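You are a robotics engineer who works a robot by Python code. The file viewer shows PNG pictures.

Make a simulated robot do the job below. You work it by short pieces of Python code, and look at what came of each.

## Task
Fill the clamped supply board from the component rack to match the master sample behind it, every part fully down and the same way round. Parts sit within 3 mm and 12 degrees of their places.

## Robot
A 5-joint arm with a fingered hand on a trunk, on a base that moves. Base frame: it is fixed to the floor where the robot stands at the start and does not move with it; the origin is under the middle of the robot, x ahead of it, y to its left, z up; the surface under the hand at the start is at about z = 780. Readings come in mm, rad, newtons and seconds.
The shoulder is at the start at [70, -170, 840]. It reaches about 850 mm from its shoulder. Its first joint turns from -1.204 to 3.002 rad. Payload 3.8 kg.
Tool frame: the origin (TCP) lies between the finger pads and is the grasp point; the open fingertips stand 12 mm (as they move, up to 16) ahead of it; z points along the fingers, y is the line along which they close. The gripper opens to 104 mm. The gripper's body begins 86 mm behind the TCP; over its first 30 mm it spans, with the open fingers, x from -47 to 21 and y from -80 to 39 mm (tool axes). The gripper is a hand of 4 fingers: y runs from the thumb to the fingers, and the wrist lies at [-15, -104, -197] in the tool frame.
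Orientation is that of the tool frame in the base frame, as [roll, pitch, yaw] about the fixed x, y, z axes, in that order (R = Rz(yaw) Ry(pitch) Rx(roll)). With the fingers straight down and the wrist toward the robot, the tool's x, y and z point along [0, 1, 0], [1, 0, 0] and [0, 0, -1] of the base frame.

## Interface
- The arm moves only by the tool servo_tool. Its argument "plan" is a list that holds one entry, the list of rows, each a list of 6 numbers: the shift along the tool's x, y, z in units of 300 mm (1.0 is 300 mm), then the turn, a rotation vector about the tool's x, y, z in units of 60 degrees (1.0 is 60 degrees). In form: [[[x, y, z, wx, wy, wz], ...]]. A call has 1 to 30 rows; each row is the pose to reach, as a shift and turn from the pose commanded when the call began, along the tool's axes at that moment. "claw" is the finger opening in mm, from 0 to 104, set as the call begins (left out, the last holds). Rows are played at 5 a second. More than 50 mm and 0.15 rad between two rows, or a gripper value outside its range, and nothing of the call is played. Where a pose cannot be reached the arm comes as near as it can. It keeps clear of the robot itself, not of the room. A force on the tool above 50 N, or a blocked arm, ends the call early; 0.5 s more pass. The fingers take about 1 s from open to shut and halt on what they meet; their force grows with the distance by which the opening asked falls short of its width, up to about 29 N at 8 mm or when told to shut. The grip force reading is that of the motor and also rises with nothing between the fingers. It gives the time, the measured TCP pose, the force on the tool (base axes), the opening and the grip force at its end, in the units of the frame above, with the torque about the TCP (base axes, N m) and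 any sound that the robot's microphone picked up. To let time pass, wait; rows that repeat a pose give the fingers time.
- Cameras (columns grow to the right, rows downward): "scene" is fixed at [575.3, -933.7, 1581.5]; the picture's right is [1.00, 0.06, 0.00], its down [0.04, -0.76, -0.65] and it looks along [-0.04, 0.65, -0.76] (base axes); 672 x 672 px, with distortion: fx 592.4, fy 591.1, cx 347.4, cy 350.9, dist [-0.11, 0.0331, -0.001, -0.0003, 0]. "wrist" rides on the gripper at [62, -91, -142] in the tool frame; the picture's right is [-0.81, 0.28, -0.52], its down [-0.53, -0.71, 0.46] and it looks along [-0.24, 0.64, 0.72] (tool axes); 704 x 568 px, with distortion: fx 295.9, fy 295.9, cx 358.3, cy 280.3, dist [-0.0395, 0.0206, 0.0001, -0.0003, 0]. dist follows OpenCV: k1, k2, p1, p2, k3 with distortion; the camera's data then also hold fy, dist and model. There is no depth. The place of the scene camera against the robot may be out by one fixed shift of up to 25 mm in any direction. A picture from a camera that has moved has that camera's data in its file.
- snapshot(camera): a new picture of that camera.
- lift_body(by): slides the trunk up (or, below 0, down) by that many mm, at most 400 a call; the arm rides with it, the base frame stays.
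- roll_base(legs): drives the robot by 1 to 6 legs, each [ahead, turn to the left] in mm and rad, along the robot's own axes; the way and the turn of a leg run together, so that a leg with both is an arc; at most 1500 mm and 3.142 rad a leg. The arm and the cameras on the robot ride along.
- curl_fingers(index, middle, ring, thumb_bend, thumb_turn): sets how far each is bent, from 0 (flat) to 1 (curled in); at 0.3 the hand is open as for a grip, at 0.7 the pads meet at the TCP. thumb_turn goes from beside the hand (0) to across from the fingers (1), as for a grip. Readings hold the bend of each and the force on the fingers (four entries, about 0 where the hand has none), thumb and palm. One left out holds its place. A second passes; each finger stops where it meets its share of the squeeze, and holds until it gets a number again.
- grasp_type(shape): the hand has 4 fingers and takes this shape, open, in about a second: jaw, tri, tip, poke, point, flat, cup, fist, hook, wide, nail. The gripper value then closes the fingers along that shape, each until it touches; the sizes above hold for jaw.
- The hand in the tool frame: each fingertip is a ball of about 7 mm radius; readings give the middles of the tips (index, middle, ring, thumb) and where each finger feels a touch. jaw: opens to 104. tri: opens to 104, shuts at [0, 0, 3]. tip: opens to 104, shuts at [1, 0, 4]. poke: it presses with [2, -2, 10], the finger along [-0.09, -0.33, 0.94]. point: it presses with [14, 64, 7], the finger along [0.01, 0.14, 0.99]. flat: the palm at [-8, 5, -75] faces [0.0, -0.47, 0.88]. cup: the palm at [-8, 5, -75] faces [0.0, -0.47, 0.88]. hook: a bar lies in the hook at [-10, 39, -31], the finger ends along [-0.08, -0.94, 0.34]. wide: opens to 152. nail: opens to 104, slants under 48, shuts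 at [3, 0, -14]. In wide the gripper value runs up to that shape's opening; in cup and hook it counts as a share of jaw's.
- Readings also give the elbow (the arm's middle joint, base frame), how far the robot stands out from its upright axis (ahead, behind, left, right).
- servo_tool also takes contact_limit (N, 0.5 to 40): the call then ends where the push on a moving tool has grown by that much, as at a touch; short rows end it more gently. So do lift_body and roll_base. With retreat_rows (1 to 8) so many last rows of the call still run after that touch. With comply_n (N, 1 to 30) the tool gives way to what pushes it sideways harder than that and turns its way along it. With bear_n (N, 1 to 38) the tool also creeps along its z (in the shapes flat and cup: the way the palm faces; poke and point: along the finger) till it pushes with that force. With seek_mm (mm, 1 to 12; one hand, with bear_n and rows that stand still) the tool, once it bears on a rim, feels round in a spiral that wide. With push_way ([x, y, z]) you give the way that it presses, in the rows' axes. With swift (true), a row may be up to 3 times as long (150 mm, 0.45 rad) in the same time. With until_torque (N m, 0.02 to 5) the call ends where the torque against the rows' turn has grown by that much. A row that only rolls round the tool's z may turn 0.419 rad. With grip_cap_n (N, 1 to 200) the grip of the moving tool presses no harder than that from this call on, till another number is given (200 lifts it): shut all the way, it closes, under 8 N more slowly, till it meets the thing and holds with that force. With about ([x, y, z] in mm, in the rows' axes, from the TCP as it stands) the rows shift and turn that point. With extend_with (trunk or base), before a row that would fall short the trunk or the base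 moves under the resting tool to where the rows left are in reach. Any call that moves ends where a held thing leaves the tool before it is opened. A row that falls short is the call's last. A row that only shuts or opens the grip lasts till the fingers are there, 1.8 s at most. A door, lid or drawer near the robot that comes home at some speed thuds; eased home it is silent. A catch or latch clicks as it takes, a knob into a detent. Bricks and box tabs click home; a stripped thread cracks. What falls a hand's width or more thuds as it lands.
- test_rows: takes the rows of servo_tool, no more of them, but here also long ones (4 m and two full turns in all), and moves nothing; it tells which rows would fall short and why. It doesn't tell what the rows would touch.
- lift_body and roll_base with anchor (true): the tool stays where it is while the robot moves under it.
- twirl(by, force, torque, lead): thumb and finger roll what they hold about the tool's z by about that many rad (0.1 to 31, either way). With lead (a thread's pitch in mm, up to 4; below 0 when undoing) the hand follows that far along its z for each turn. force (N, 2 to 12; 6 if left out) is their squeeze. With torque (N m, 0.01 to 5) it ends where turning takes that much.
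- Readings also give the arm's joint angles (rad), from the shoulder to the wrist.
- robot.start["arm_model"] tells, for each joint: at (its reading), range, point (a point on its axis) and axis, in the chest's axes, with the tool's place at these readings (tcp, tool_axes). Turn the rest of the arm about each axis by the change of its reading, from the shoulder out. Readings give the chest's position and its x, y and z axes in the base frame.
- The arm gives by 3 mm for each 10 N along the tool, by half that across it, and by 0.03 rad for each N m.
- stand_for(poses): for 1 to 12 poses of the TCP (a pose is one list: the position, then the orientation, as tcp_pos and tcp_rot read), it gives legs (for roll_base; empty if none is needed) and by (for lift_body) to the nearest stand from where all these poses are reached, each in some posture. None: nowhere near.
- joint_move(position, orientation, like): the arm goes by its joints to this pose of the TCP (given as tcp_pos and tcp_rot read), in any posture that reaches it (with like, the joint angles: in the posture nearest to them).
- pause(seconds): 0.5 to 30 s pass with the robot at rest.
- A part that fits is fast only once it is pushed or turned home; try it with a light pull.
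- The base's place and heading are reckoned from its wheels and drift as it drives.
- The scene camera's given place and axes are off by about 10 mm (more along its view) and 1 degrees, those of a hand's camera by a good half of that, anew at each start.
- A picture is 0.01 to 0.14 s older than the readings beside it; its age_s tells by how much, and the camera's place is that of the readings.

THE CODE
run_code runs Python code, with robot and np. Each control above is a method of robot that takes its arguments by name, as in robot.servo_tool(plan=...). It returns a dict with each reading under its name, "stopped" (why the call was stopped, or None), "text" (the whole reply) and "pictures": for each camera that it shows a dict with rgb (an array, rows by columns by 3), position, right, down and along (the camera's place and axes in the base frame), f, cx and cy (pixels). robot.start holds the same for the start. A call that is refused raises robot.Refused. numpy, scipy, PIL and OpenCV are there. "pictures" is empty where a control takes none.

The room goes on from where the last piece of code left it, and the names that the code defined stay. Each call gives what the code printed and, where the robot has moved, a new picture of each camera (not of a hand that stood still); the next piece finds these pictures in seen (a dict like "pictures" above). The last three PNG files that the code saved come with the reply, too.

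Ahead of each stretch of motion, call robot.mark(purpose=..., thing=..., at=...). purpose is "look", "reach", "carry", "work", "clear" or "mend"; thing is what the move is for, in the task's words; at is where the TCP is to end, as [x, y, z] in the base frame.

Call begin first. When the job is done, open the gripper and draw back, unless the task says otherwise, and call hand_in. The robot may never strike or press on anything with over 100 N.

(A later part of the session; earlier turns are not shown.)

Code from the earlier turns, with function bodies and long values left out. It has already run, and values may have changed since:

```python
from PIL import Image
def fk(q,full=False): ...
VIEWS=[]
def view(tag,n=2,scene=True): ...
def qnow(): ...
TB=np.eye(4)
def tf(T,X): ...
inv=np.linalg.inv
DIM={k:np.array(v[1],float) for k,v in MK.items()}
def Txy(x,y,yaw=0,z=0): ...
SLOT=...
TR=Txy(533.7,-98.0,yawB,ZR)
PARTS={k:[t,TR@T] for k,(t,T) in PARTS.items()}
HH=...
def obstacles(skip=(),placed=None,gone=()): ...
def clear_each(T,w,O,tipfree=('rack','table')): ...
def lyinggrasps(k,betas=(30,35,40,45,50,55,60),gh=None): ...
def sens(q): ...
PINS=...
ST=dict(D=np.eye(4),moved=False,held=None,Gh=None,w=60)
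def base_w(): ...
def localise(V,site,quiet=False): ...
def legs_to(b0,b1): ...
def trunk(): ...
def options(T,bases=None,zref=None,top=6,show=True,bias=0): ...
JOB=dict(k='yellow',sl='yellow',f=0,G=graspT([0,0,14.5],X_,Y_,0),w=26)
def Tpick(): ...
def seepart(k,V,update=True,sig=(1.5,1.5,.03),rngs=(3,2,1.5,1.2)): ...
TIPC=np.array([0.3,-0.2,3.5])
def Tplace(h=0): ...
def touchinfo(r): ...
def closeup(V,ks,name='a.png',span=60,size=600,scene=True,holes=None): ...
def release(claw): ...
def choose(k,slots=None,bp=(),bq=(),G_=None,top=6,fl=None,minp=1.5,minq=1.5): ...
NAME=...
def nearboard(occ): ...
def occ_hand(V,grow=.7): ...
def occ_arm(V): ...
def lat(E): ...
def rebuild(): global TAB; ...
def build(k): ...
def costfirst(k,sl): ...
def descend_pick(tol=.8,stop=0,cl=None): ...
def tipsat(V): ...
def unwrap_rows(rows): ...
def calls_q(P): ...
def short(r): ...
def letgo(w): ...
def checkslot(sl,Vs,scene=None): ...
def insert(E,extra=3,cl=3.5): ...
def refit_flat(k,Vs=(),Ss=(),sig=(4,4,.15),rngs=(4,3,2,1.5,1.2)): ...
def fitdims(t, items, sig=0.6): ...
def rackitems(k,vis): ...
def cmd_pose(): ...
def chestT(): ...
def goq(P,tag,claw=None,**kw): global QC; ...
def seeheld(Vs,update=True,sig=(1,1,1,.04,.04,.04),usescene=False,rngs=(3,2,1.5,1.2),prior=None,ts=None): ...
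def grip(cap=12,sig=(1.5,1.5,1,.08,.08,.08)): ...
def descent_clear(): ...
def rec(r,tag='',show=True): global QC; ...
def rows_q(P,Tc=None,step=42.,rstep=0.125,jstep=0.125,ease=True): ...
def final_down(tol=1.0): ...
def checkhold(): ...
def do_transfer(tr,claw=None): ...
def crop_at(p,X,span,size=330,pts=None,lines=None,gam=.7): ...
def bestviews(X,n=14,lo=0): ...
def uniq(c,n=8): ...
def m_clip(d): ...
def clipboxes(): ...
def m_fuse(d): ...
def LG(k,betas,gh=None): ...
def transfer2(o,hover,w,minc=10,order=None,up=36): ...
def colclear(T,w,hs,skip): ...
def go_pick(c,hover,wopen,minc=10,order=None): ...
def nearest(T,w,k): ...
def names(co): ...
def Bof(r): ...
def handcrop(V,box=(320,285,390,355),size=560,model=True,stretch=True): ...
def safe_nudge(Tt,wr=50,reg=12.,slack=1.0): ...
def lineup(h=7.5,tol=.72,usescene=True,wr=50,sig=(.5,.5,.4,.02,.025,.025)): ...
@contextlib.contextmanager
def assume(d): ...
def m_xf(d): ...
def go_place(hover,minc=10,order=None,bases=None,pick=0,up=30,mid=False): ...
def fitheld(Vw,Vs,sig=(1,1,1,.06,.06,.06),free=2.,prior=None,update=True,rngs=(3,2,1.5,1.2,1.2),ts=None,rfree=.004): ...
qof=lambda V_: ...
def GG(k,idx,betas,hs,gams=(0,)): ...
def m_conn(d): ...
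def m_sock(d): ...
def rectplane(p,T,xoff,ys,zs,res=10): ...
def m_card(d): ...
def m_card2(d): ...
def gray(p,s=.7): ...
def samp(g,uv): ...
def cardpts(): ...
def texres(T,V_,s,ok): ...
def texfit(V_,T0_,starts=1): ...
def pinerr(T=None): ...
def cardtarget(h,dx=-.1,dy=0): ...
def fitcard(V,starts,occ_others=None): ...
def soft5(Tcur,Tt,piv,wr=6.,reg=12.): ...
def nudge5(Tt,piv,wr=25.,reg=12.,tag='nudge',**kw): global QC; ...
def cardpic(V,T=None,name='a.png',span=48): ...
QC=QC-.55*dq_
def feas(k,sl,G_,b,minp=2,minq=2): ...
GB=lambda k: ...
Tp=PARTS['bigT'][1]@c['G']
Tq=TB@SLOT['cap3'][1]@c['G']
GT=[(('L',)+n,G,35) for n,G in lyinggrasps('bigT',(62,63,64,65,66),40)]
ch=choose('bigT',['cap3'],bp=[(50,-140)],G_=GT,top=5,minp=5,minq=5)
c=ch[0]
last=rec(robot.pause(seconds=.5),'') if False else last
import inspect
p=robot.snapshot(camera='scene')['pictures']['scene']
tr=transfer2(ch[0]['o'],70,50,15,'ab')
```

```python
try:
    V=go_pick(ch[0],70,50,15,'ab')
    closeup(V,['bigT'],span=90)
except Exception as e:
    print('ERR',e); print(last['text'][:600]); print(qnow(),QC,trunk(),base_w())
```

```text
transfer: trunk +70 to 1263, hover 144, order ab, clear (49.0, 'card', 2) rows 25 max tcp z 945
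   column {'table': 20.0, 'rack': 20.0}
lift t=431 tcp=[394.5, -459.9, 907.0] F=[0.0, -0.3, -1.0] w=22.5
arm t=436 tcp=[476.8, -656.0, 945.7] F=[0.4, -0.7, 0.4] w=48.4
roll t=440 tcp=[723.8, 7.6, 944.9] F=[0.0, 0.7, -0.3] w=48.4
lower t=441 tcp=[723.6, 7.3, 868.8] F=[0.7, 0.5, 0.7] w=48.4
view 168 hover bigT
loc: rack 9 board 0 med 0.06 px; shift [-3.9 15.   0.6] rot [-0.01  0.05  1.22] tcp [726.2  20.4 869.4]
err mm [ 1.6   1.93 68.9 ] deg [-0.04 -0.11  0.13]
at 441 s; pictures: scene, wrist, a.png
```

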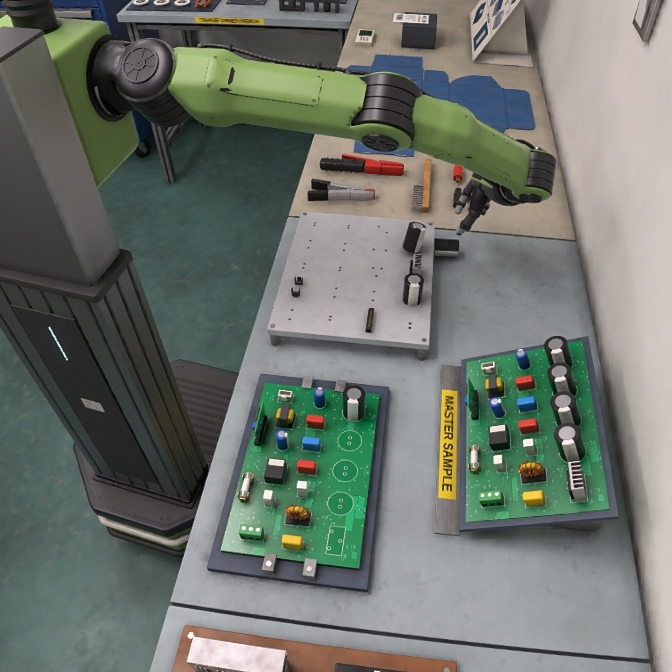

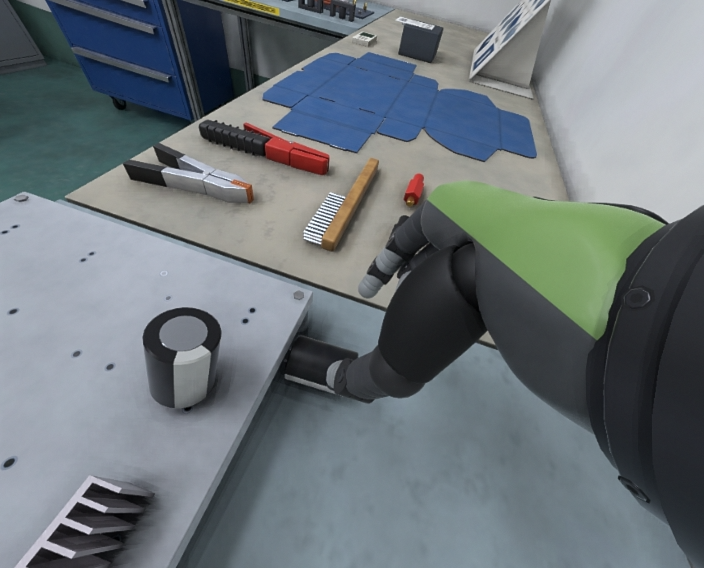

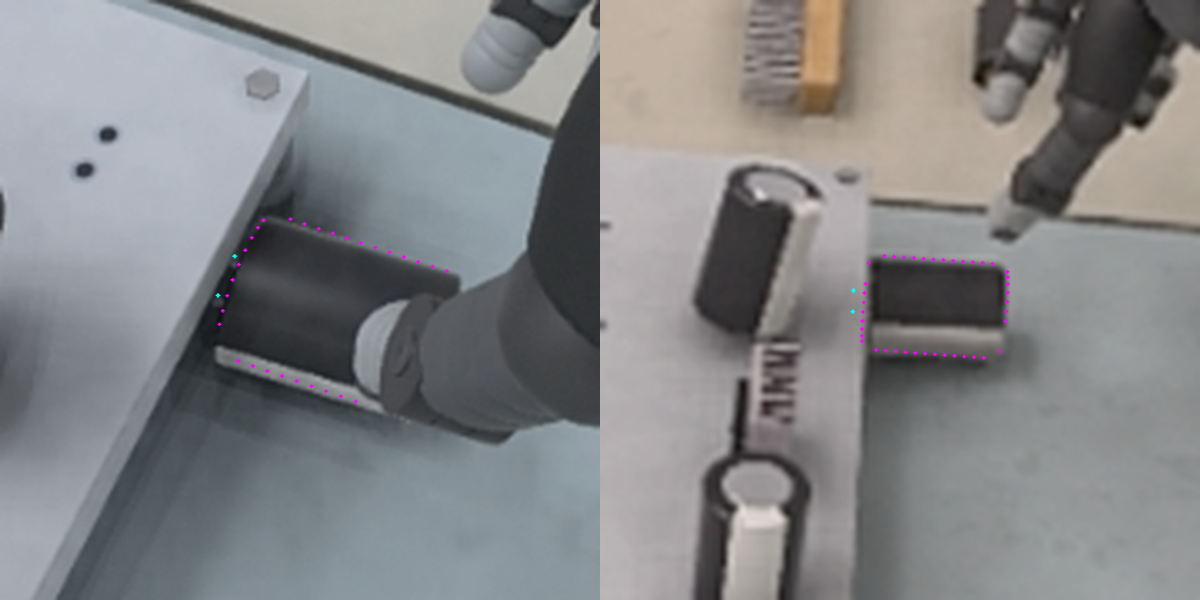

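```python
checkslot('card',[],[V])
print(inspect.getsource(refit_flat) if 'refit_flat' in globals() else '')
print(DIM[PARTS['bigT'][0]], HH[PARTS['bigT'][0]], PINS[PARTS['bigT'][0]])
Told=PARTS['bigT'][1].copy(); print((inv(TR)@Told).round(2), Told[:3,3])
seepart('bigT',V,False)
print(JOB['G'].round(2), Tpick().round(2), TIPC)
closeup(V,['bigA'],span=70,name='b.png')
```

```text
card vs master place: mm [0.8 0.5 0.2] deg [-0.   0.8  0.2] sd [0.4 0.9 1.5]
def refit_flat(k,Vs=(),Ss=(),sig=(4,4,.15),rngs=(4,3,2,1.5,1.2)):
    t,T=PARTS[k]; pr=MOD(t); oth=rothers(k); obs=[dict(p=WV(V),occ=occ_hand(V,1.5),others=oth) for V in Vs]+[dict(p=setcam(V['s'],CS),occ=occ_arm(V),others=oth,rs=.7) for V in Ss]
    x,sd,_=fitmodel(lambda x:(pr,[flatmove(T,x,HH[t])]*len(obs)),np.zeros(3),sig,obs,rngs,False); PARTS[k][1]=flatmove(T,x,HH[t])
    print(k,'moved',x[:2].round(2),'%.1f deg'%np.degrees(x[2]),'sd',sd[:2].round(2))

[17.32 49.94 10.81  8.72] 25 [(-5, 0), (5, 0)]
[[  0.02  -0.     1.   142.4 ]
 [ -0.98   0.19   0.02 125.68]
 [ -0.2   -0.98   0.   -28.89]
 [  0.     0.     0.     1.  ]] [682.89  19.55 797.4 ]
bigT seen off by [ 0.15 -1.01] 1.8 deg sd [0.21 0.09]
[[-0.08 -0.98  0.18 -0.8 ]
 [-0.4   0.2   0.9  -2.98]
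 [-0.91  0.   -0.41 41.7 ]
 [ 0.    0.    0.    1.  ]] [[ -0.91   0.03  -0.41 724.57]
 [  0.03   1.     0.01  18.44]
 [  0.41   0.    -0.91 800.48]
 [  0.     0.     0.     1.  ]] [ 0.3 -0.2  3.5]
at 441 s; pictures: b.png
```

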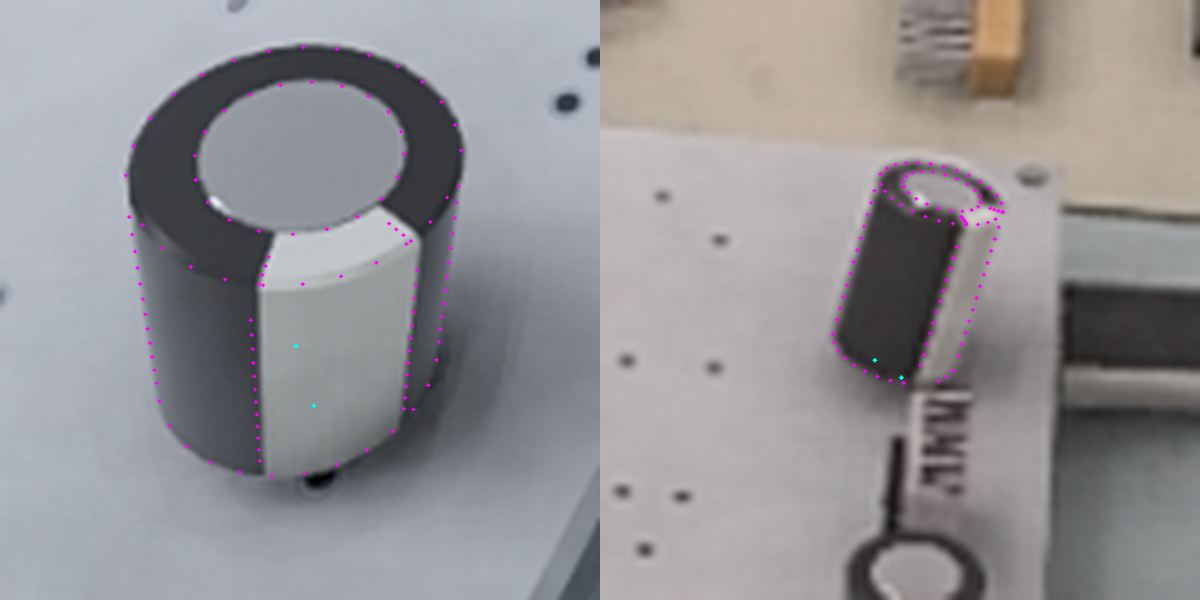

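```python
refit_flat('bigT',[V],[V],sig=(1.5,1.5,.03),rngs=(3,2,1.5,1.2))
print(colclear(Tpick(),50,np.arange(0,70,5),['bigT']))
print({k:round(float(v),1) for k,v in clear_each(Tpick(),48,obstacles()).items() if v<25})
V=descend_pick(stop=0,cl=3)
closeup(V,['bigT'],span=110)
```

```text
bigT moved [ 0.28 -1.08] 2.0 deg sd [0.21 0.1 ]
{'table': np.float64(20.0), 'wall': 99, 'stuff': 99, 'rack': np.float64(20.0), 'pcb': 99, 'clamps': 99, 'socket': 99, 'rackclips': 99, 'master': 99, 'bclips': 99, 'rclips': 99, 'heat': np.float64(89.81070291657602), 'bigC': 99, 'bigA': np.float64(57.995142587109996)}
{'table': 20.0, 'rack': 20.0, 'bigT': 6.2}
nudge dq [-6.9, 8.5, -14.3, 34.8, -18.6] got [-5.0, 9.0, -16.0, 37.0, -19.0] dz -73.7 F [0.1, 1.1, 0.1] 
down t=447 tcp=[721.7, 4.8, 800.2] F=[0.7, -0.2, 0.9] w=48.4
view 169 at bigT
loc: rack 5 board 0 med 0.08 px; shift [ 0.3 -0.  -0.2] rot [-0.01  0.06 -0.03] tcp [724.9  16.9 800.6]
err mm [ 0.04 -1.09  0.1 ] deg [ 0.1  -0.03 -0.06]
   tips in part frame [[-30.1, 6.6, 40.8], [33.3, -6.8, 39.9]] above rack [-29.5 -28.7] ff [0.0, 0.0, 0.1, 0.1, 0.0, 0.0]
at 447 s; pictures: scene, wrist, a.png
```

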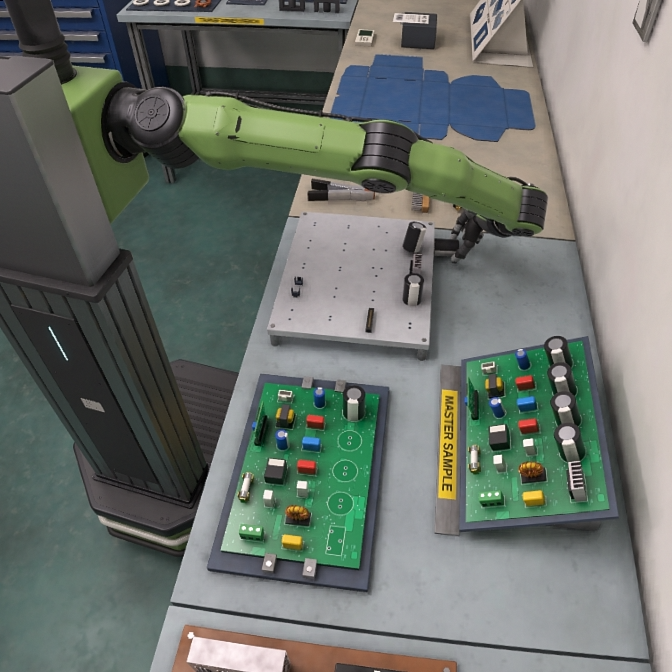

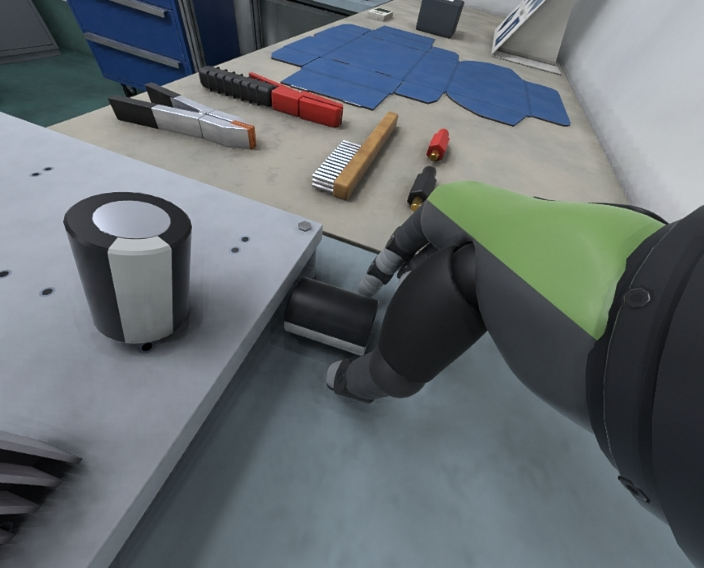

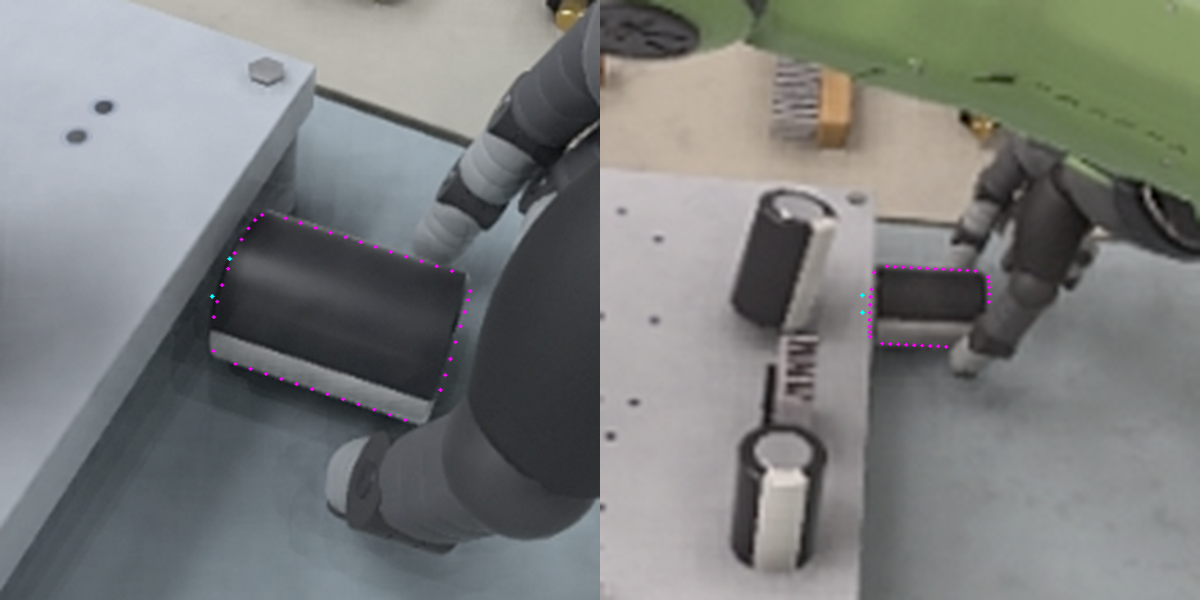

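```python
V=grip(16)
print(last['finger forces'],last['gripper_width'], last.get('grip_force'))
closeup(V,['bigT'],span=110)
```

```text
close t=448 tcp=[721.7, 5.0, 799.8] F=[0.2, -0.2, -0.1] w=28.1 EX {'mean force': [-0.08, 0.0, -0.13]}
   tips [0.1, 21.1, 4.5] [-0.3, -23.9, 2.6] ff [15.1, 0.0, 0.1, 0.0, 15.2, 0.0] bend [0.59, 0.97, 0.99, 0.58, 1.0]
view 170 grip bigT
   n [35, 31] med px 0.18 inl 0.95
   in hand moved [ 0.1  -2.13 -0.4 ] [-0.9 -1.3  1.4] sd [0.16 0.29 0.39] [1.2 0.7 0.8] gap [0.54 0.63]
   tips in part frame [[-21.7, 6.0, 39.1], [22.1, -4.4, 41.5]] above rack [-30.1 -28.6] ff [15.1, 0.0, 0.1, 0.0, 15.2, 0.0]
[15.1, 0.0, 0.1, 0.0, 15.2, 0.0] 28.1 15.8
at 448 s; pictures: scene, wrist, a.png
```

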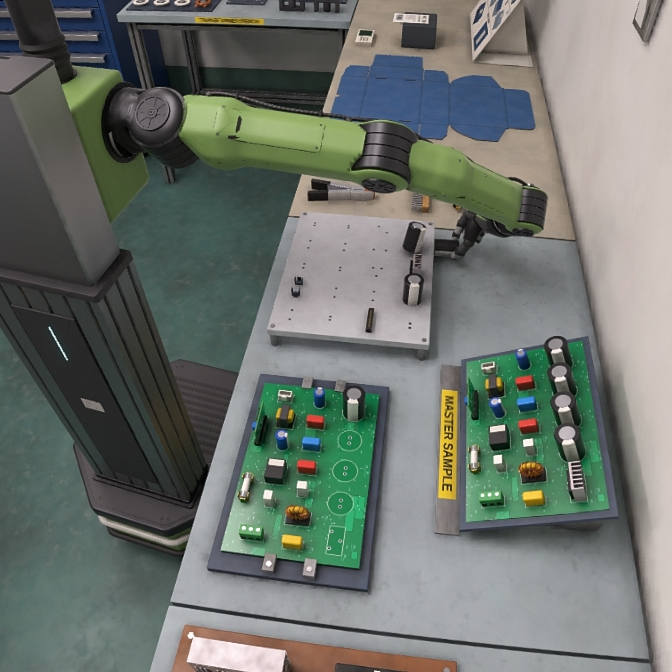

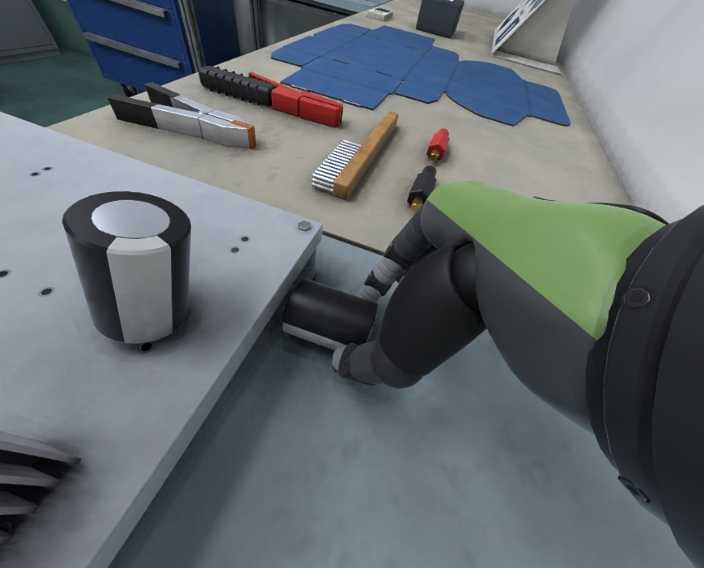

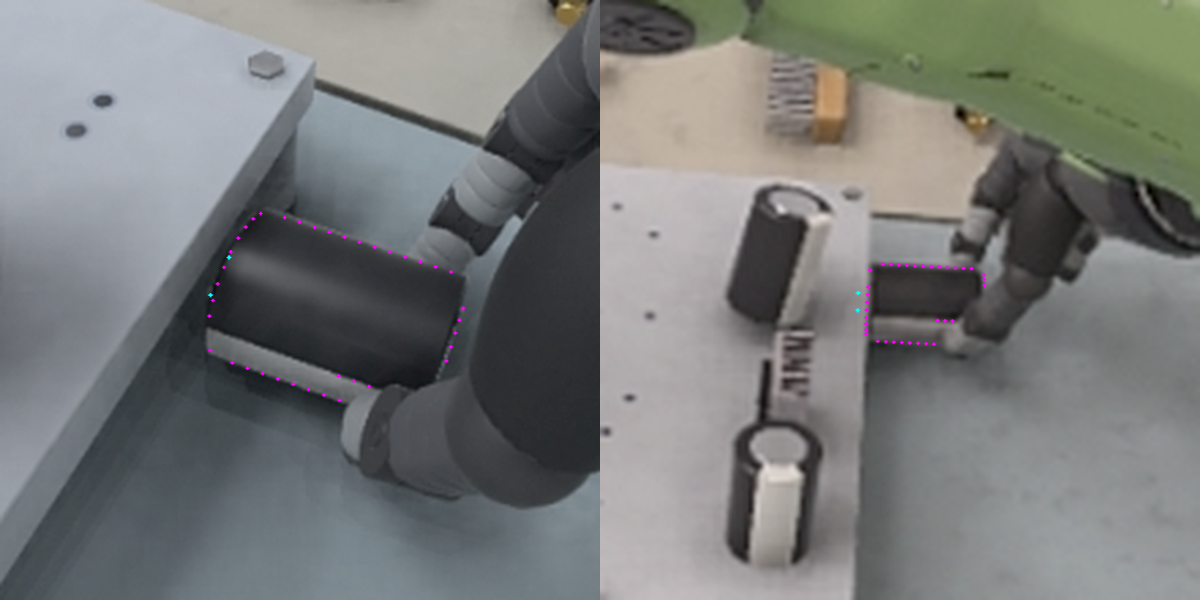

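```python
JOB['ts']=1.5
robot.mark(purpose='carry',thing=NAME['bigT'],at=Tplace()[:3,3].round().tolist())
Tt=Txy(11,0,0,7)@ST['T']
dq=soft5(ST['T'],Tt,np.array(TIPC,float),25.,12.)
Tn=ST['T']@inv(fk(qnow()))@fk(qnow()+dq); Tp=inv(TR)@Tn@inv(ST['Gh']); print(tf(Tp,[(-5,0,-5),(5,0,-5),(0,17,0),(0,-17,0)]).round(1))
assert tf(Tp,[(-5,0,-5),(5,0,-5)])[:,0].min()>144
nudge5(Tt,np.array(TIPC,float),tag='out')
V=view('out bigT'); localise(V,'rack',True); seeheld([V],True,sig=(.7,.7,.7,.08,.08,.08),usescene=True); tipsat(V)
Tp=inv(TR)@ST['T']@inv(ST['Gh']); print(tf(Tp,[(-5,0,-5),(5,0,-5),(0,17,0),(0,-17,0)]).round(1))
op=options(Tplace(),None,top=3)
```

```text
soft5 [ 0.    0.01 -0.03  0.    0.  ] err mm [-0.15 -0.03  0.06] deg [-0.08 -1.49 -0.78]
[[148.7 128.7 -22.7]
 [149.  118.9 -24.7]
 [154.6 127.3 -40.1]
 [153.1 120.5  -6.8]]
   soft5 [ 0.    0.01 -0.03  0.    0.  ] err mm [-0.15 -0.03  0.06] deg [-0.08 -1.49 -0.78]
out t=449 tcp=[733.6, 3.9, 809.0] F=[-0.9, 0.1, -0.3] w=28.1
view 171 out bigT
   n [37, 38] med px 0.18 inl 0.95
   in hand moved [ 0.14 -0.01  0.14] [ 0.6 -1.   0.2] sd [0.13 0.29 0.37] [0.7 0.7 0.5] gap [0.54 0.62]
   tips in part frame [[-21.8, 5.7, 39.3], [22.1, -4.2, 41.7]] above rack [-21.6 -20.1] ff [15.5, 0.0, 0.0, 0.1, 15.6, 0.0]
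[[148.7 129.  -22.1]
 [149.  119.2 -24. ]
 [154.9 127.4 -39.4]
 [152.8 120.9  -6.1]]
0 c7.4 base [  57. -140.] h-3 q [-0.5   1.41  2.02  0.02 -0.11] z1123 dq0.057 dz17 [[0.0, -1.42]]
1 c8.0 base [  57. -140.] h0 q [-0.55  1.28  1.93  0.08 -0.23] z1171 dq0.050 dz15 [[0.0, -1.36]]
2 c8.4 base [  57. -140.] h-6 q [-0.44  1.57  2.09 -0.01  0.05] z1067 dq0.069 dz21 [[0.0, -1.47]]
at 449 s; pictures: scene, wrist
```

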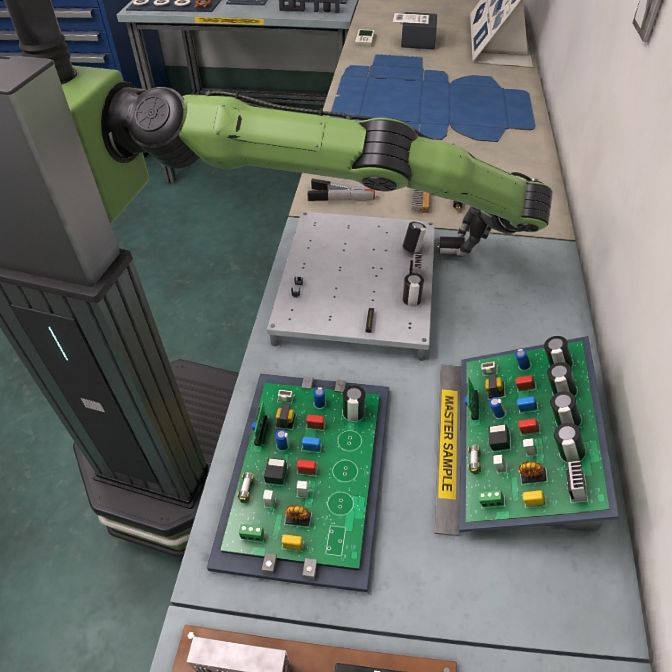

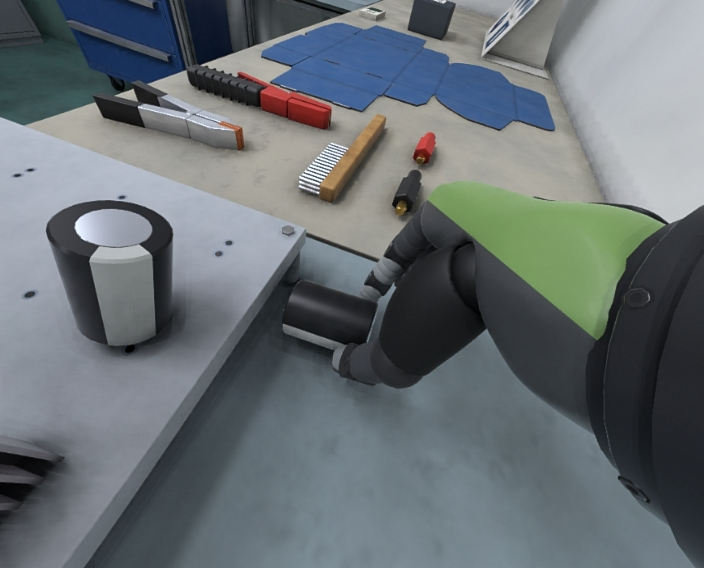

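```python
o=op[0]; w=28.1
for up in (100,120,140):
    for od in ('ab','ba'):
        try:
            tr=transfer2(o,60,w,15,od,up); print(od,up,tr['zt'],tr['down'])
        except Exception as e: print(od,up,e)
print({k:round(float(v),1) for k,v in colclear(Tplace(),w,np.arange(0,150,10),['bigT']).items() if v<60})
print(Tplace().round(2))
```

```text
transfer: trunk +110 to 1225, hover 102, order ab, clear (19.2, 'bigA', 35) rows 18 max tcp z 944
ab 100 1225.1 41.7380948427824
transfer: trunk +100 to 1215, hover 92, order ba, clear (30.1, 'master', 4) rows 18 max tcp z 934
ba 100 1215.1 31.738094842782402
transfer: trunk +120 to 1235, hover 112, order ab, clear (28.8, 'bigA', 35) rows 18 max tcp z 954
ab 120 1235.1 51.7380948427824
transfer: trunk +120 to 1235, hover 112, order ba, clear (46.6, 'master', 3) rows 18 max tcp z 954
ba 120 1235.1 51.7380948427824
transfer: trunk +140 to 1255, hover 132, order ab, clear (48.1, 'bigA', 35) rows 18 max tcp z 974
ab 140 1255.1 71.7380948427824
transfer: trunk +140 to 1255, hover 132, order ba, clear (63.1, 'master', 3) rows 18 max tcp z 974
ba 140 1255.1 71.7380948427824
{'table': 20.0, 'rack': 20.0, 'pcb': 32.6, 'bclips': 32.6, 'xfmr': 40.5, 'toroid': 48.1, 'relay': 42.4, 'card': 42.6, 'whiteS': 51.2, 'fuse': 36.9, 'redA': 28.8, 'redB': 33.0, 'bluef': 25.1, 'term': 57.9, 'whiteL': 24.8, 'blue1': 28.5, 'blue2': 59.4, 'bigB': 42.5}
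[[  -0.44    0.24    0.87  536.83]
 [   0.08    0.97   -0.23 -508.29]
 [  -0.9    -0.03   -0.44  842.14]
 [   0.      0.      0.      1.  ]]
at 449 s; pictures: none, as the robot has not moved
```

```python
try:
    V=go_place(30,15,'ba',up=120,mid=True)
    seeheld([V],True,usescene=True,sig=(1,1,1,.1,.1,.1)); E=pinerr(); tipsat(V)
    PARTS['bigT'][1]=ST['T']@inv(ST['Gh'])
    closeup(V,['bigT'],span=110,holes=True)
except Exception as e:
    print('ERR',e); print(last['text'][:600]); print(qnow(),QC,trunk(),base_w())
```

```text
0 c7.4 base [  57. -140.] h-3 q [-0.5   1.41  2.02  0.02 -0.11] z1123 dq0.057 dz17 [[0.0, -1.42]]
1 c8.0 base [  57. -140.] h0 q [-0.55  1.28  1.93  0.08 -0.23] z1171 dq0.050 dz15 [[0.0, -1.36]]
transfer: trunk +120 to 1235, hover 112, order ba, clear (46.6, 'master', 3) rows 18 max tcp z 954
   column {'table': 20.0, 'rack': 20.0}
lift t=451 tcp=[734.1, 4.6, 926.3] F=[0.1, 0.3, -1.0] w=28.1
view 172 mid lifted
roll t=455 tcp=[326.1, -780.8, 927.2] F=[-0.3, 0.0, -1.0] w=26.4
view 173 mid turned
arm t=459 tcp=[537.3, -491.8, 950.7] F=[0.4, 0.1, -0.5] w=26.8
view 174 mid high
lower t=461 tcp=[537.5, -492.7, 872.1] F=[0.3, 0.8, -0.4] w=26.8
view 175 hover slot cap3
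loc: rack 0 board 54 med 0.16 px; shift [-13.5 -19.2   0.6] rot [ 0.05  0.   -2.08] tcp [ 537.7 -502.4  872.8]
   n [50, 89] med px 0.19 inl 0.94
   in hand moved [ 0.87 -0.2   0.73] [ 0.7  1.1 -1.2] sd [0.09 0.13 0.15] [0.5 0.4 0.4] gap [-1.3   0.46]
   pins off (slot frame) [[-4.9, -0.37, 29.54], [-4.9, -0.2, 29.71]] tilt/yaw [-1.3 -1.   1. ]
   tips in part frame [[-20.3, 4.0, 39.6], [21.9, -4.4, 42.2]] above rack [42.7 46.2] ff [15.1, 0.0, 0.0, 0.0, 15.0, 0.1]
at 461 s; pictures: scene, wrist, a.png
```

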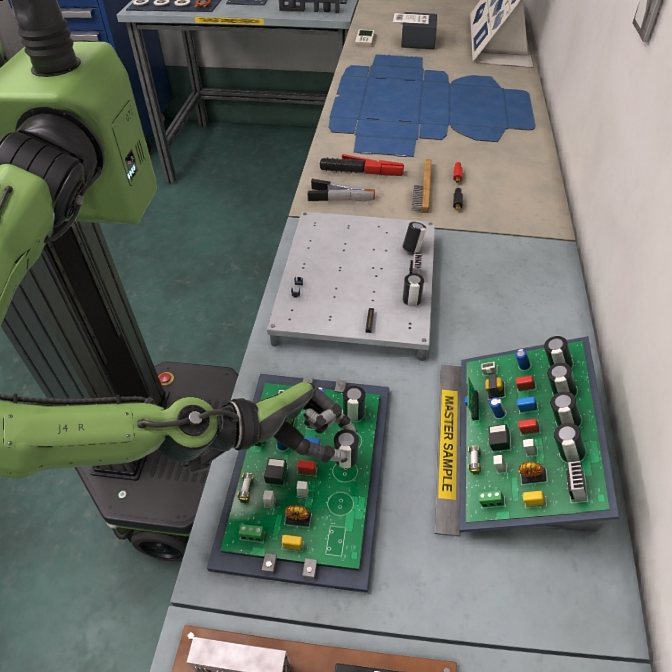

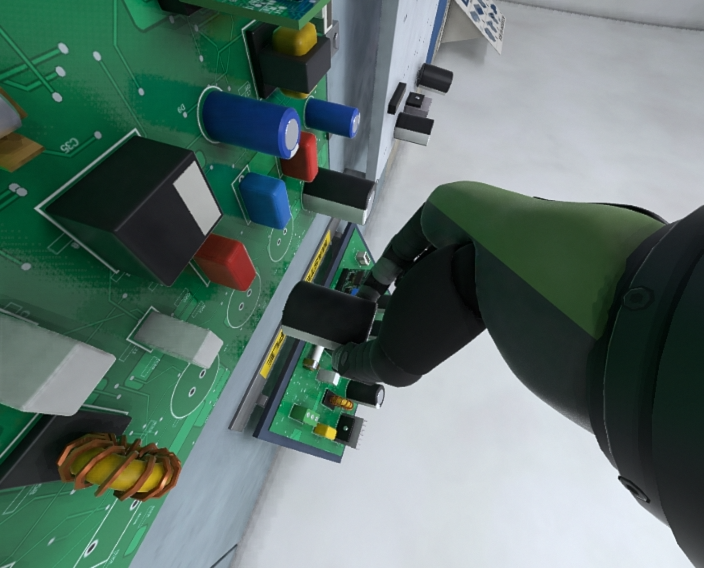

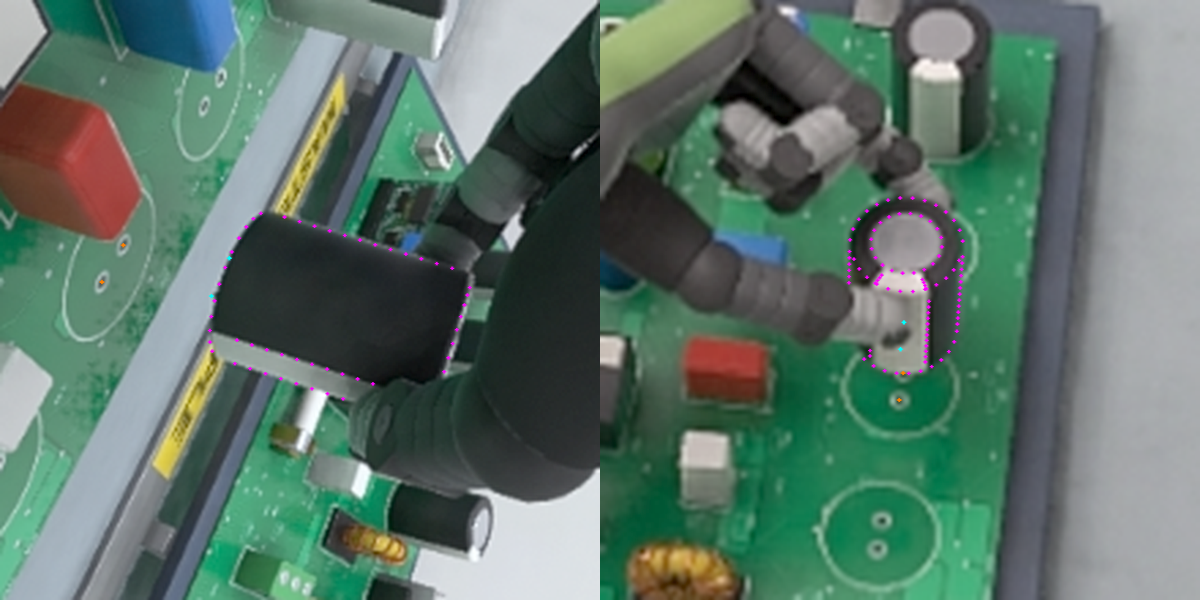

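```python
for v in VIEWS[-6:]: print(v['tag'],v['r']['fingertips'][0],v['r']['fingertips'][3],v['r']['bend'],v['r']['finger forces'],v['r']['gripper_width'])
JOB['ts']=2.0
V,E=lineup(sig=(.7,.7,.6,.03,.03,.03))
PARTS['bigT'][1]=ST['T']@inv(ST['Gh'])
closeup(V,['bigT'],span=80,holes=True); tipsat(V)
```

```text
grip bigT [0.1, 21.1, 4.5] [-0.3, -23.9, 2.6] [0.59, 0.97, 0.99, 0.58, 1.0] [15.1, 0.0, 0.1, 0.0, 15.2, 0.0] 28.1
out bigT [0.1, 21.1, 4.5] [-0.3, -23.9, 2.6] [0.59, 1.0, 1.0, 0.58, 1.0] [15.5, 0.0, 0.0, 0.1, 15.6, 0.0] 28.1
mid lifted [0.1, 21.1, 4.5] [-0.3, -23.9, 2.6] [0.59, 1.0, 1.0, 0.58, 1.0] [15.5, 0.0, 0.1, 0.1, 15.6, 0.0] 28.1
mid turned [0.1, 21.1, 4.5] [-0.3, -23.9, 2.6] [0.59, 1.0, 1.0, 0.59, 1.0] [14.9, 0.0, 0.0, 0.0, 15.0, 0.0] 26.4
mid high [1.7, 19.1, 4.1] [-0.3, -23.9, 2.6] [0.59, 1.0, 1.0, 0.59, 1.0] [15.1, 0.0, 0.0, 0.0, 14.9, 0.1] 26.8
hover slot cap3 [1.7, 19.1, 4.1] [-0.3, -23.9, 2.6] [0.59, 1.0, 1.0, 0.59, 1.0] [15.1, 0.0, 0.0, 0.0, 15.0, 0.1] 26.8
   descent clearance {}
nudge dq [4.8, -44.8, -21.6, 15.4, -26.6] got [5.0, -47.0, -23.0, 14.0, -33.0] dz -15.7 F [-0.7, 0.3, -0.3] 
down t=462 tcp=[536.2, -496.6, 849.4] F=[-0.4, -0.3, -0.3] w=26.8
view 176 over cap3
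loc: rack 0 board 24 med 0.21 px; shift [ 0.6 -1.2  0.2] rot [-0.01 -0.06 -0.14] tcp [ 536.8 -508.2  850.2]
   n [45, 85] med px 0.17 inl 0.92
   in hand moved [ 0.12  0.11 -0.29] [-1.   0.2 -0.4] sd [0.11 0.14 0.15] [0.5 0.4 0.4] gap [-1.4   0.56]
   pins off (slot frame) [[0.21, -0.59, 6.97], [0.21, -0.42, 7.01]] tilt/yaw [-0.6 -0.3  1. ]
   tips in part frame [[-20.0, 4.7, 39.6], [22.0, -4.6, 42.2]] above rack [20.4 23.2] ff [15.0, 0.0, 0.1, 0.0, 15.0, 0.1]
at 462 s; pictures: scene, wrist, a.png
```

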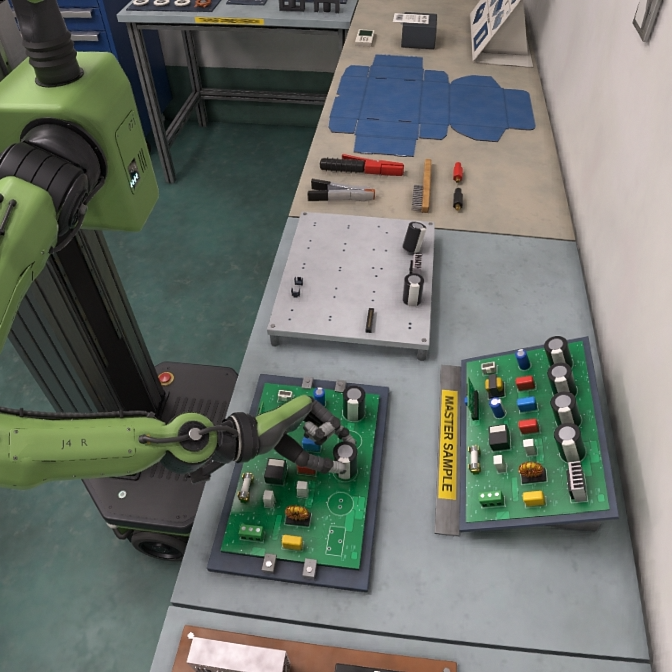

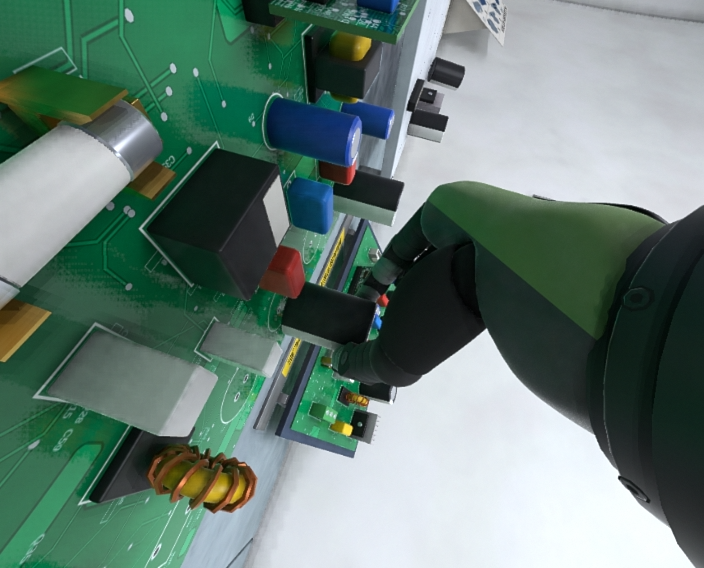

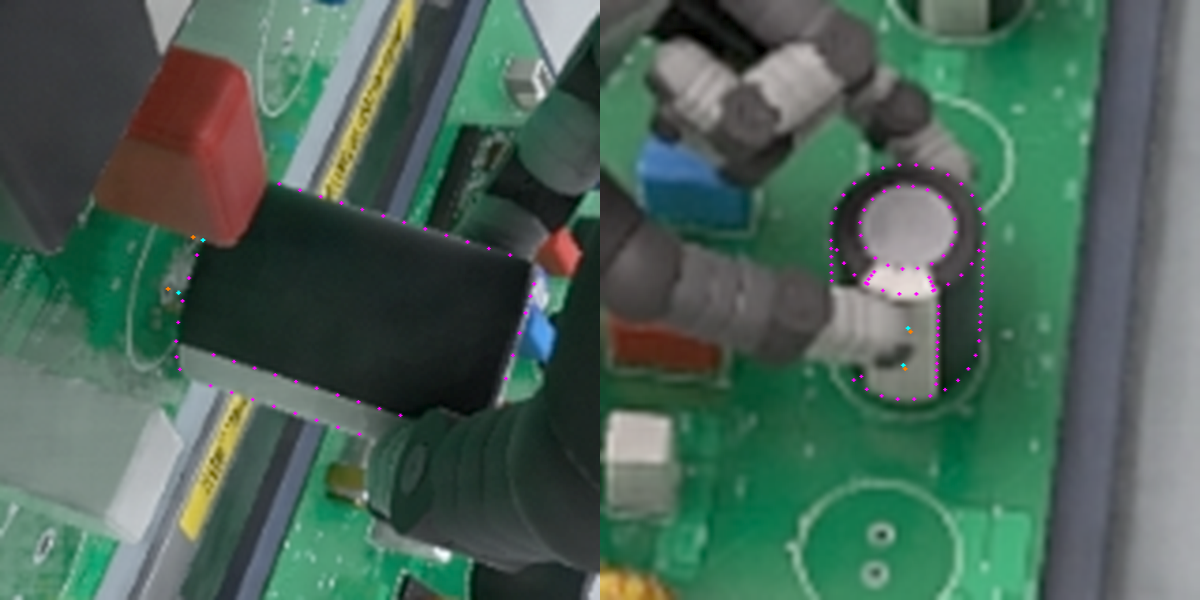

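```python
V,E=insert(E,extra=3,cl=6)
print(last.get('heard'),last['stopped'],last['contact_force'])
PARTS['bigT'][1]=ST['T']@inv(ST['Gh'])
closeup(V,['bigT'],span=80,holes=True); tipsat(V)
```

```text
insert t=464 tcp=[536.7, -497.5, 842.1] F=[0.0, -0.6, 3.5] w=26.5 STOPPED: the force on the tool changed by as much as was asked; the commanded p EX {'heard': 'snap'}
view 177 in cap3
   pins off (slot frame) [[-0.12, -0.75, -0.74], [-0.13, -0.58, -0.69]] tilt/yaw [-0.5 -0.3  1. ]
   n [33, 81] med px 0.17 inl 0.97
   in hand moved [-1.05 -0.67 -0.06] [ 0.5 -0.2  0.3] sd [0.17 0.13 0.15] [0.5 0.5 0.4] gap [ 0.16 -0.1 ]
snap the force on the tool changed by as much as was asked; the commanded pose is now the measured one [0.0, -0.6, 3.5]
   tips in part frame [[-20.8, 5.2, 41.3], [22.0, -4.6, 42.2]] above rack [14.4 15.5] ff [14.8, 0.0, 0.0, 0.0, 15.8, 0.0]
at 464 s; pictures: scene, wrist, a.png
```

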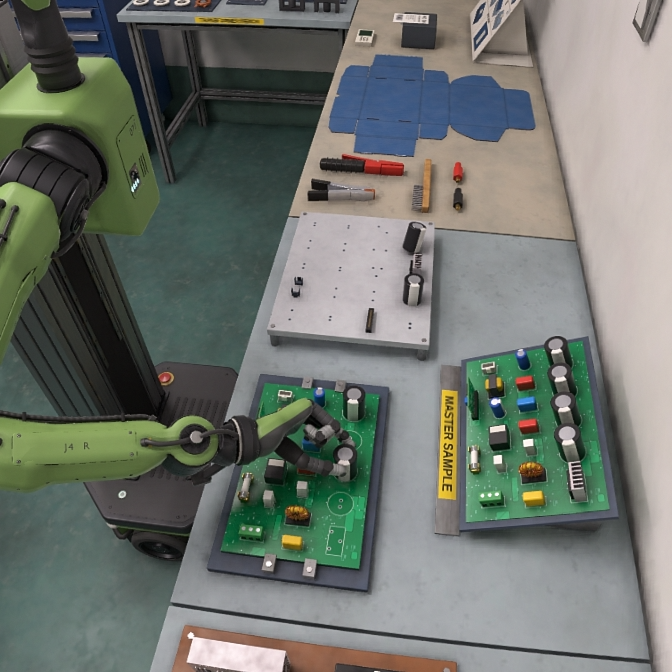

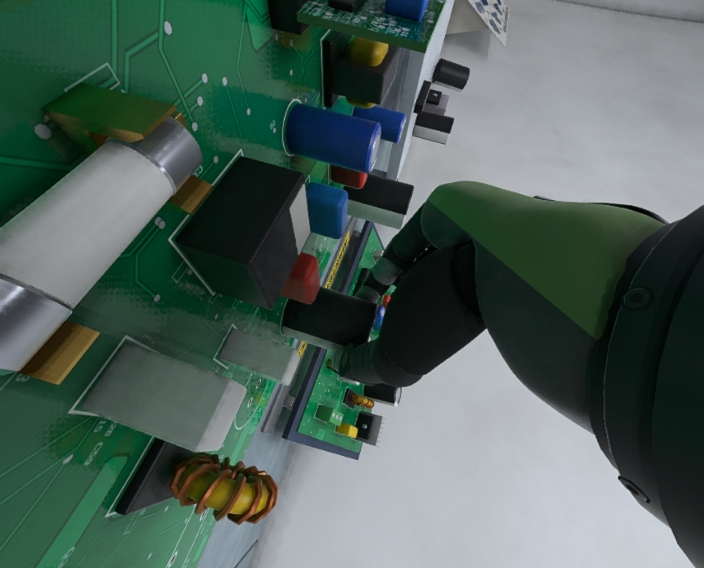

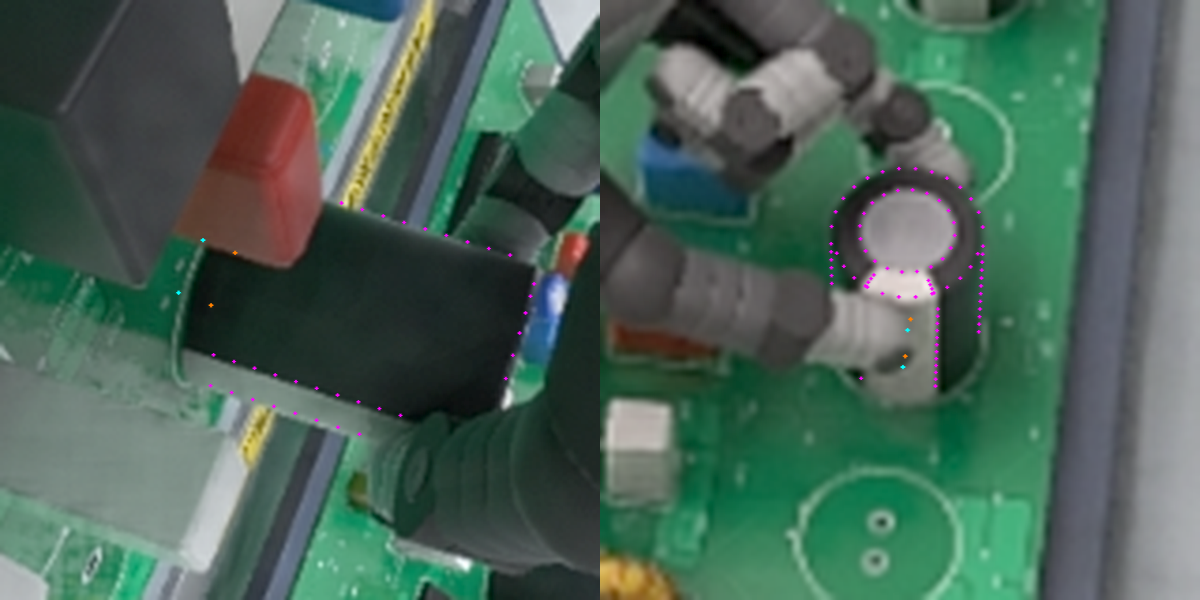

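```python
V=letgo(47)
print((inv(TR)@PARTS['bigC'][1]).round(2)); print((inv(TR)@PARTS['heat'][1]).round(2)); print((inv(TR)@PARTS['bigA'][1]).round(2))
```

```text
open t=465 tcp=[535.9, -498.0, 841.8] F=[-0.2, 0.1, -0.9] w=45.2 EX {'mean force': [-0.32, -0.26, 0.96]}
view 178 released cap3
cap3 vs master place: mm [0.4 0.  0.4] deg [-0.2 -0.2  0.4] sd [0.1 0.1 0.2]
[[  0.07   1.     0.   105.03]
 [ -1.     0.07   0.   -65.6 ]
 [  0.     0.     1.     0.  ]
 [  0.     0.     0.     1.  ]]
[[  1.  -0.   0. 106.]
 [  0.   1.   0.   0.]
 [  0.   0.   1.   0.]
 [  0.   0.   0.   1.]]
[[ 0.77  0.62  0.17 95.25]
 [-0.64  0.74  0.21 72.09]
 [ 0.   -0.27  0.96  4.71]
 [ 0.    0.    0.    1.  ]]
at 465 s; pictures: scene, wrist
```

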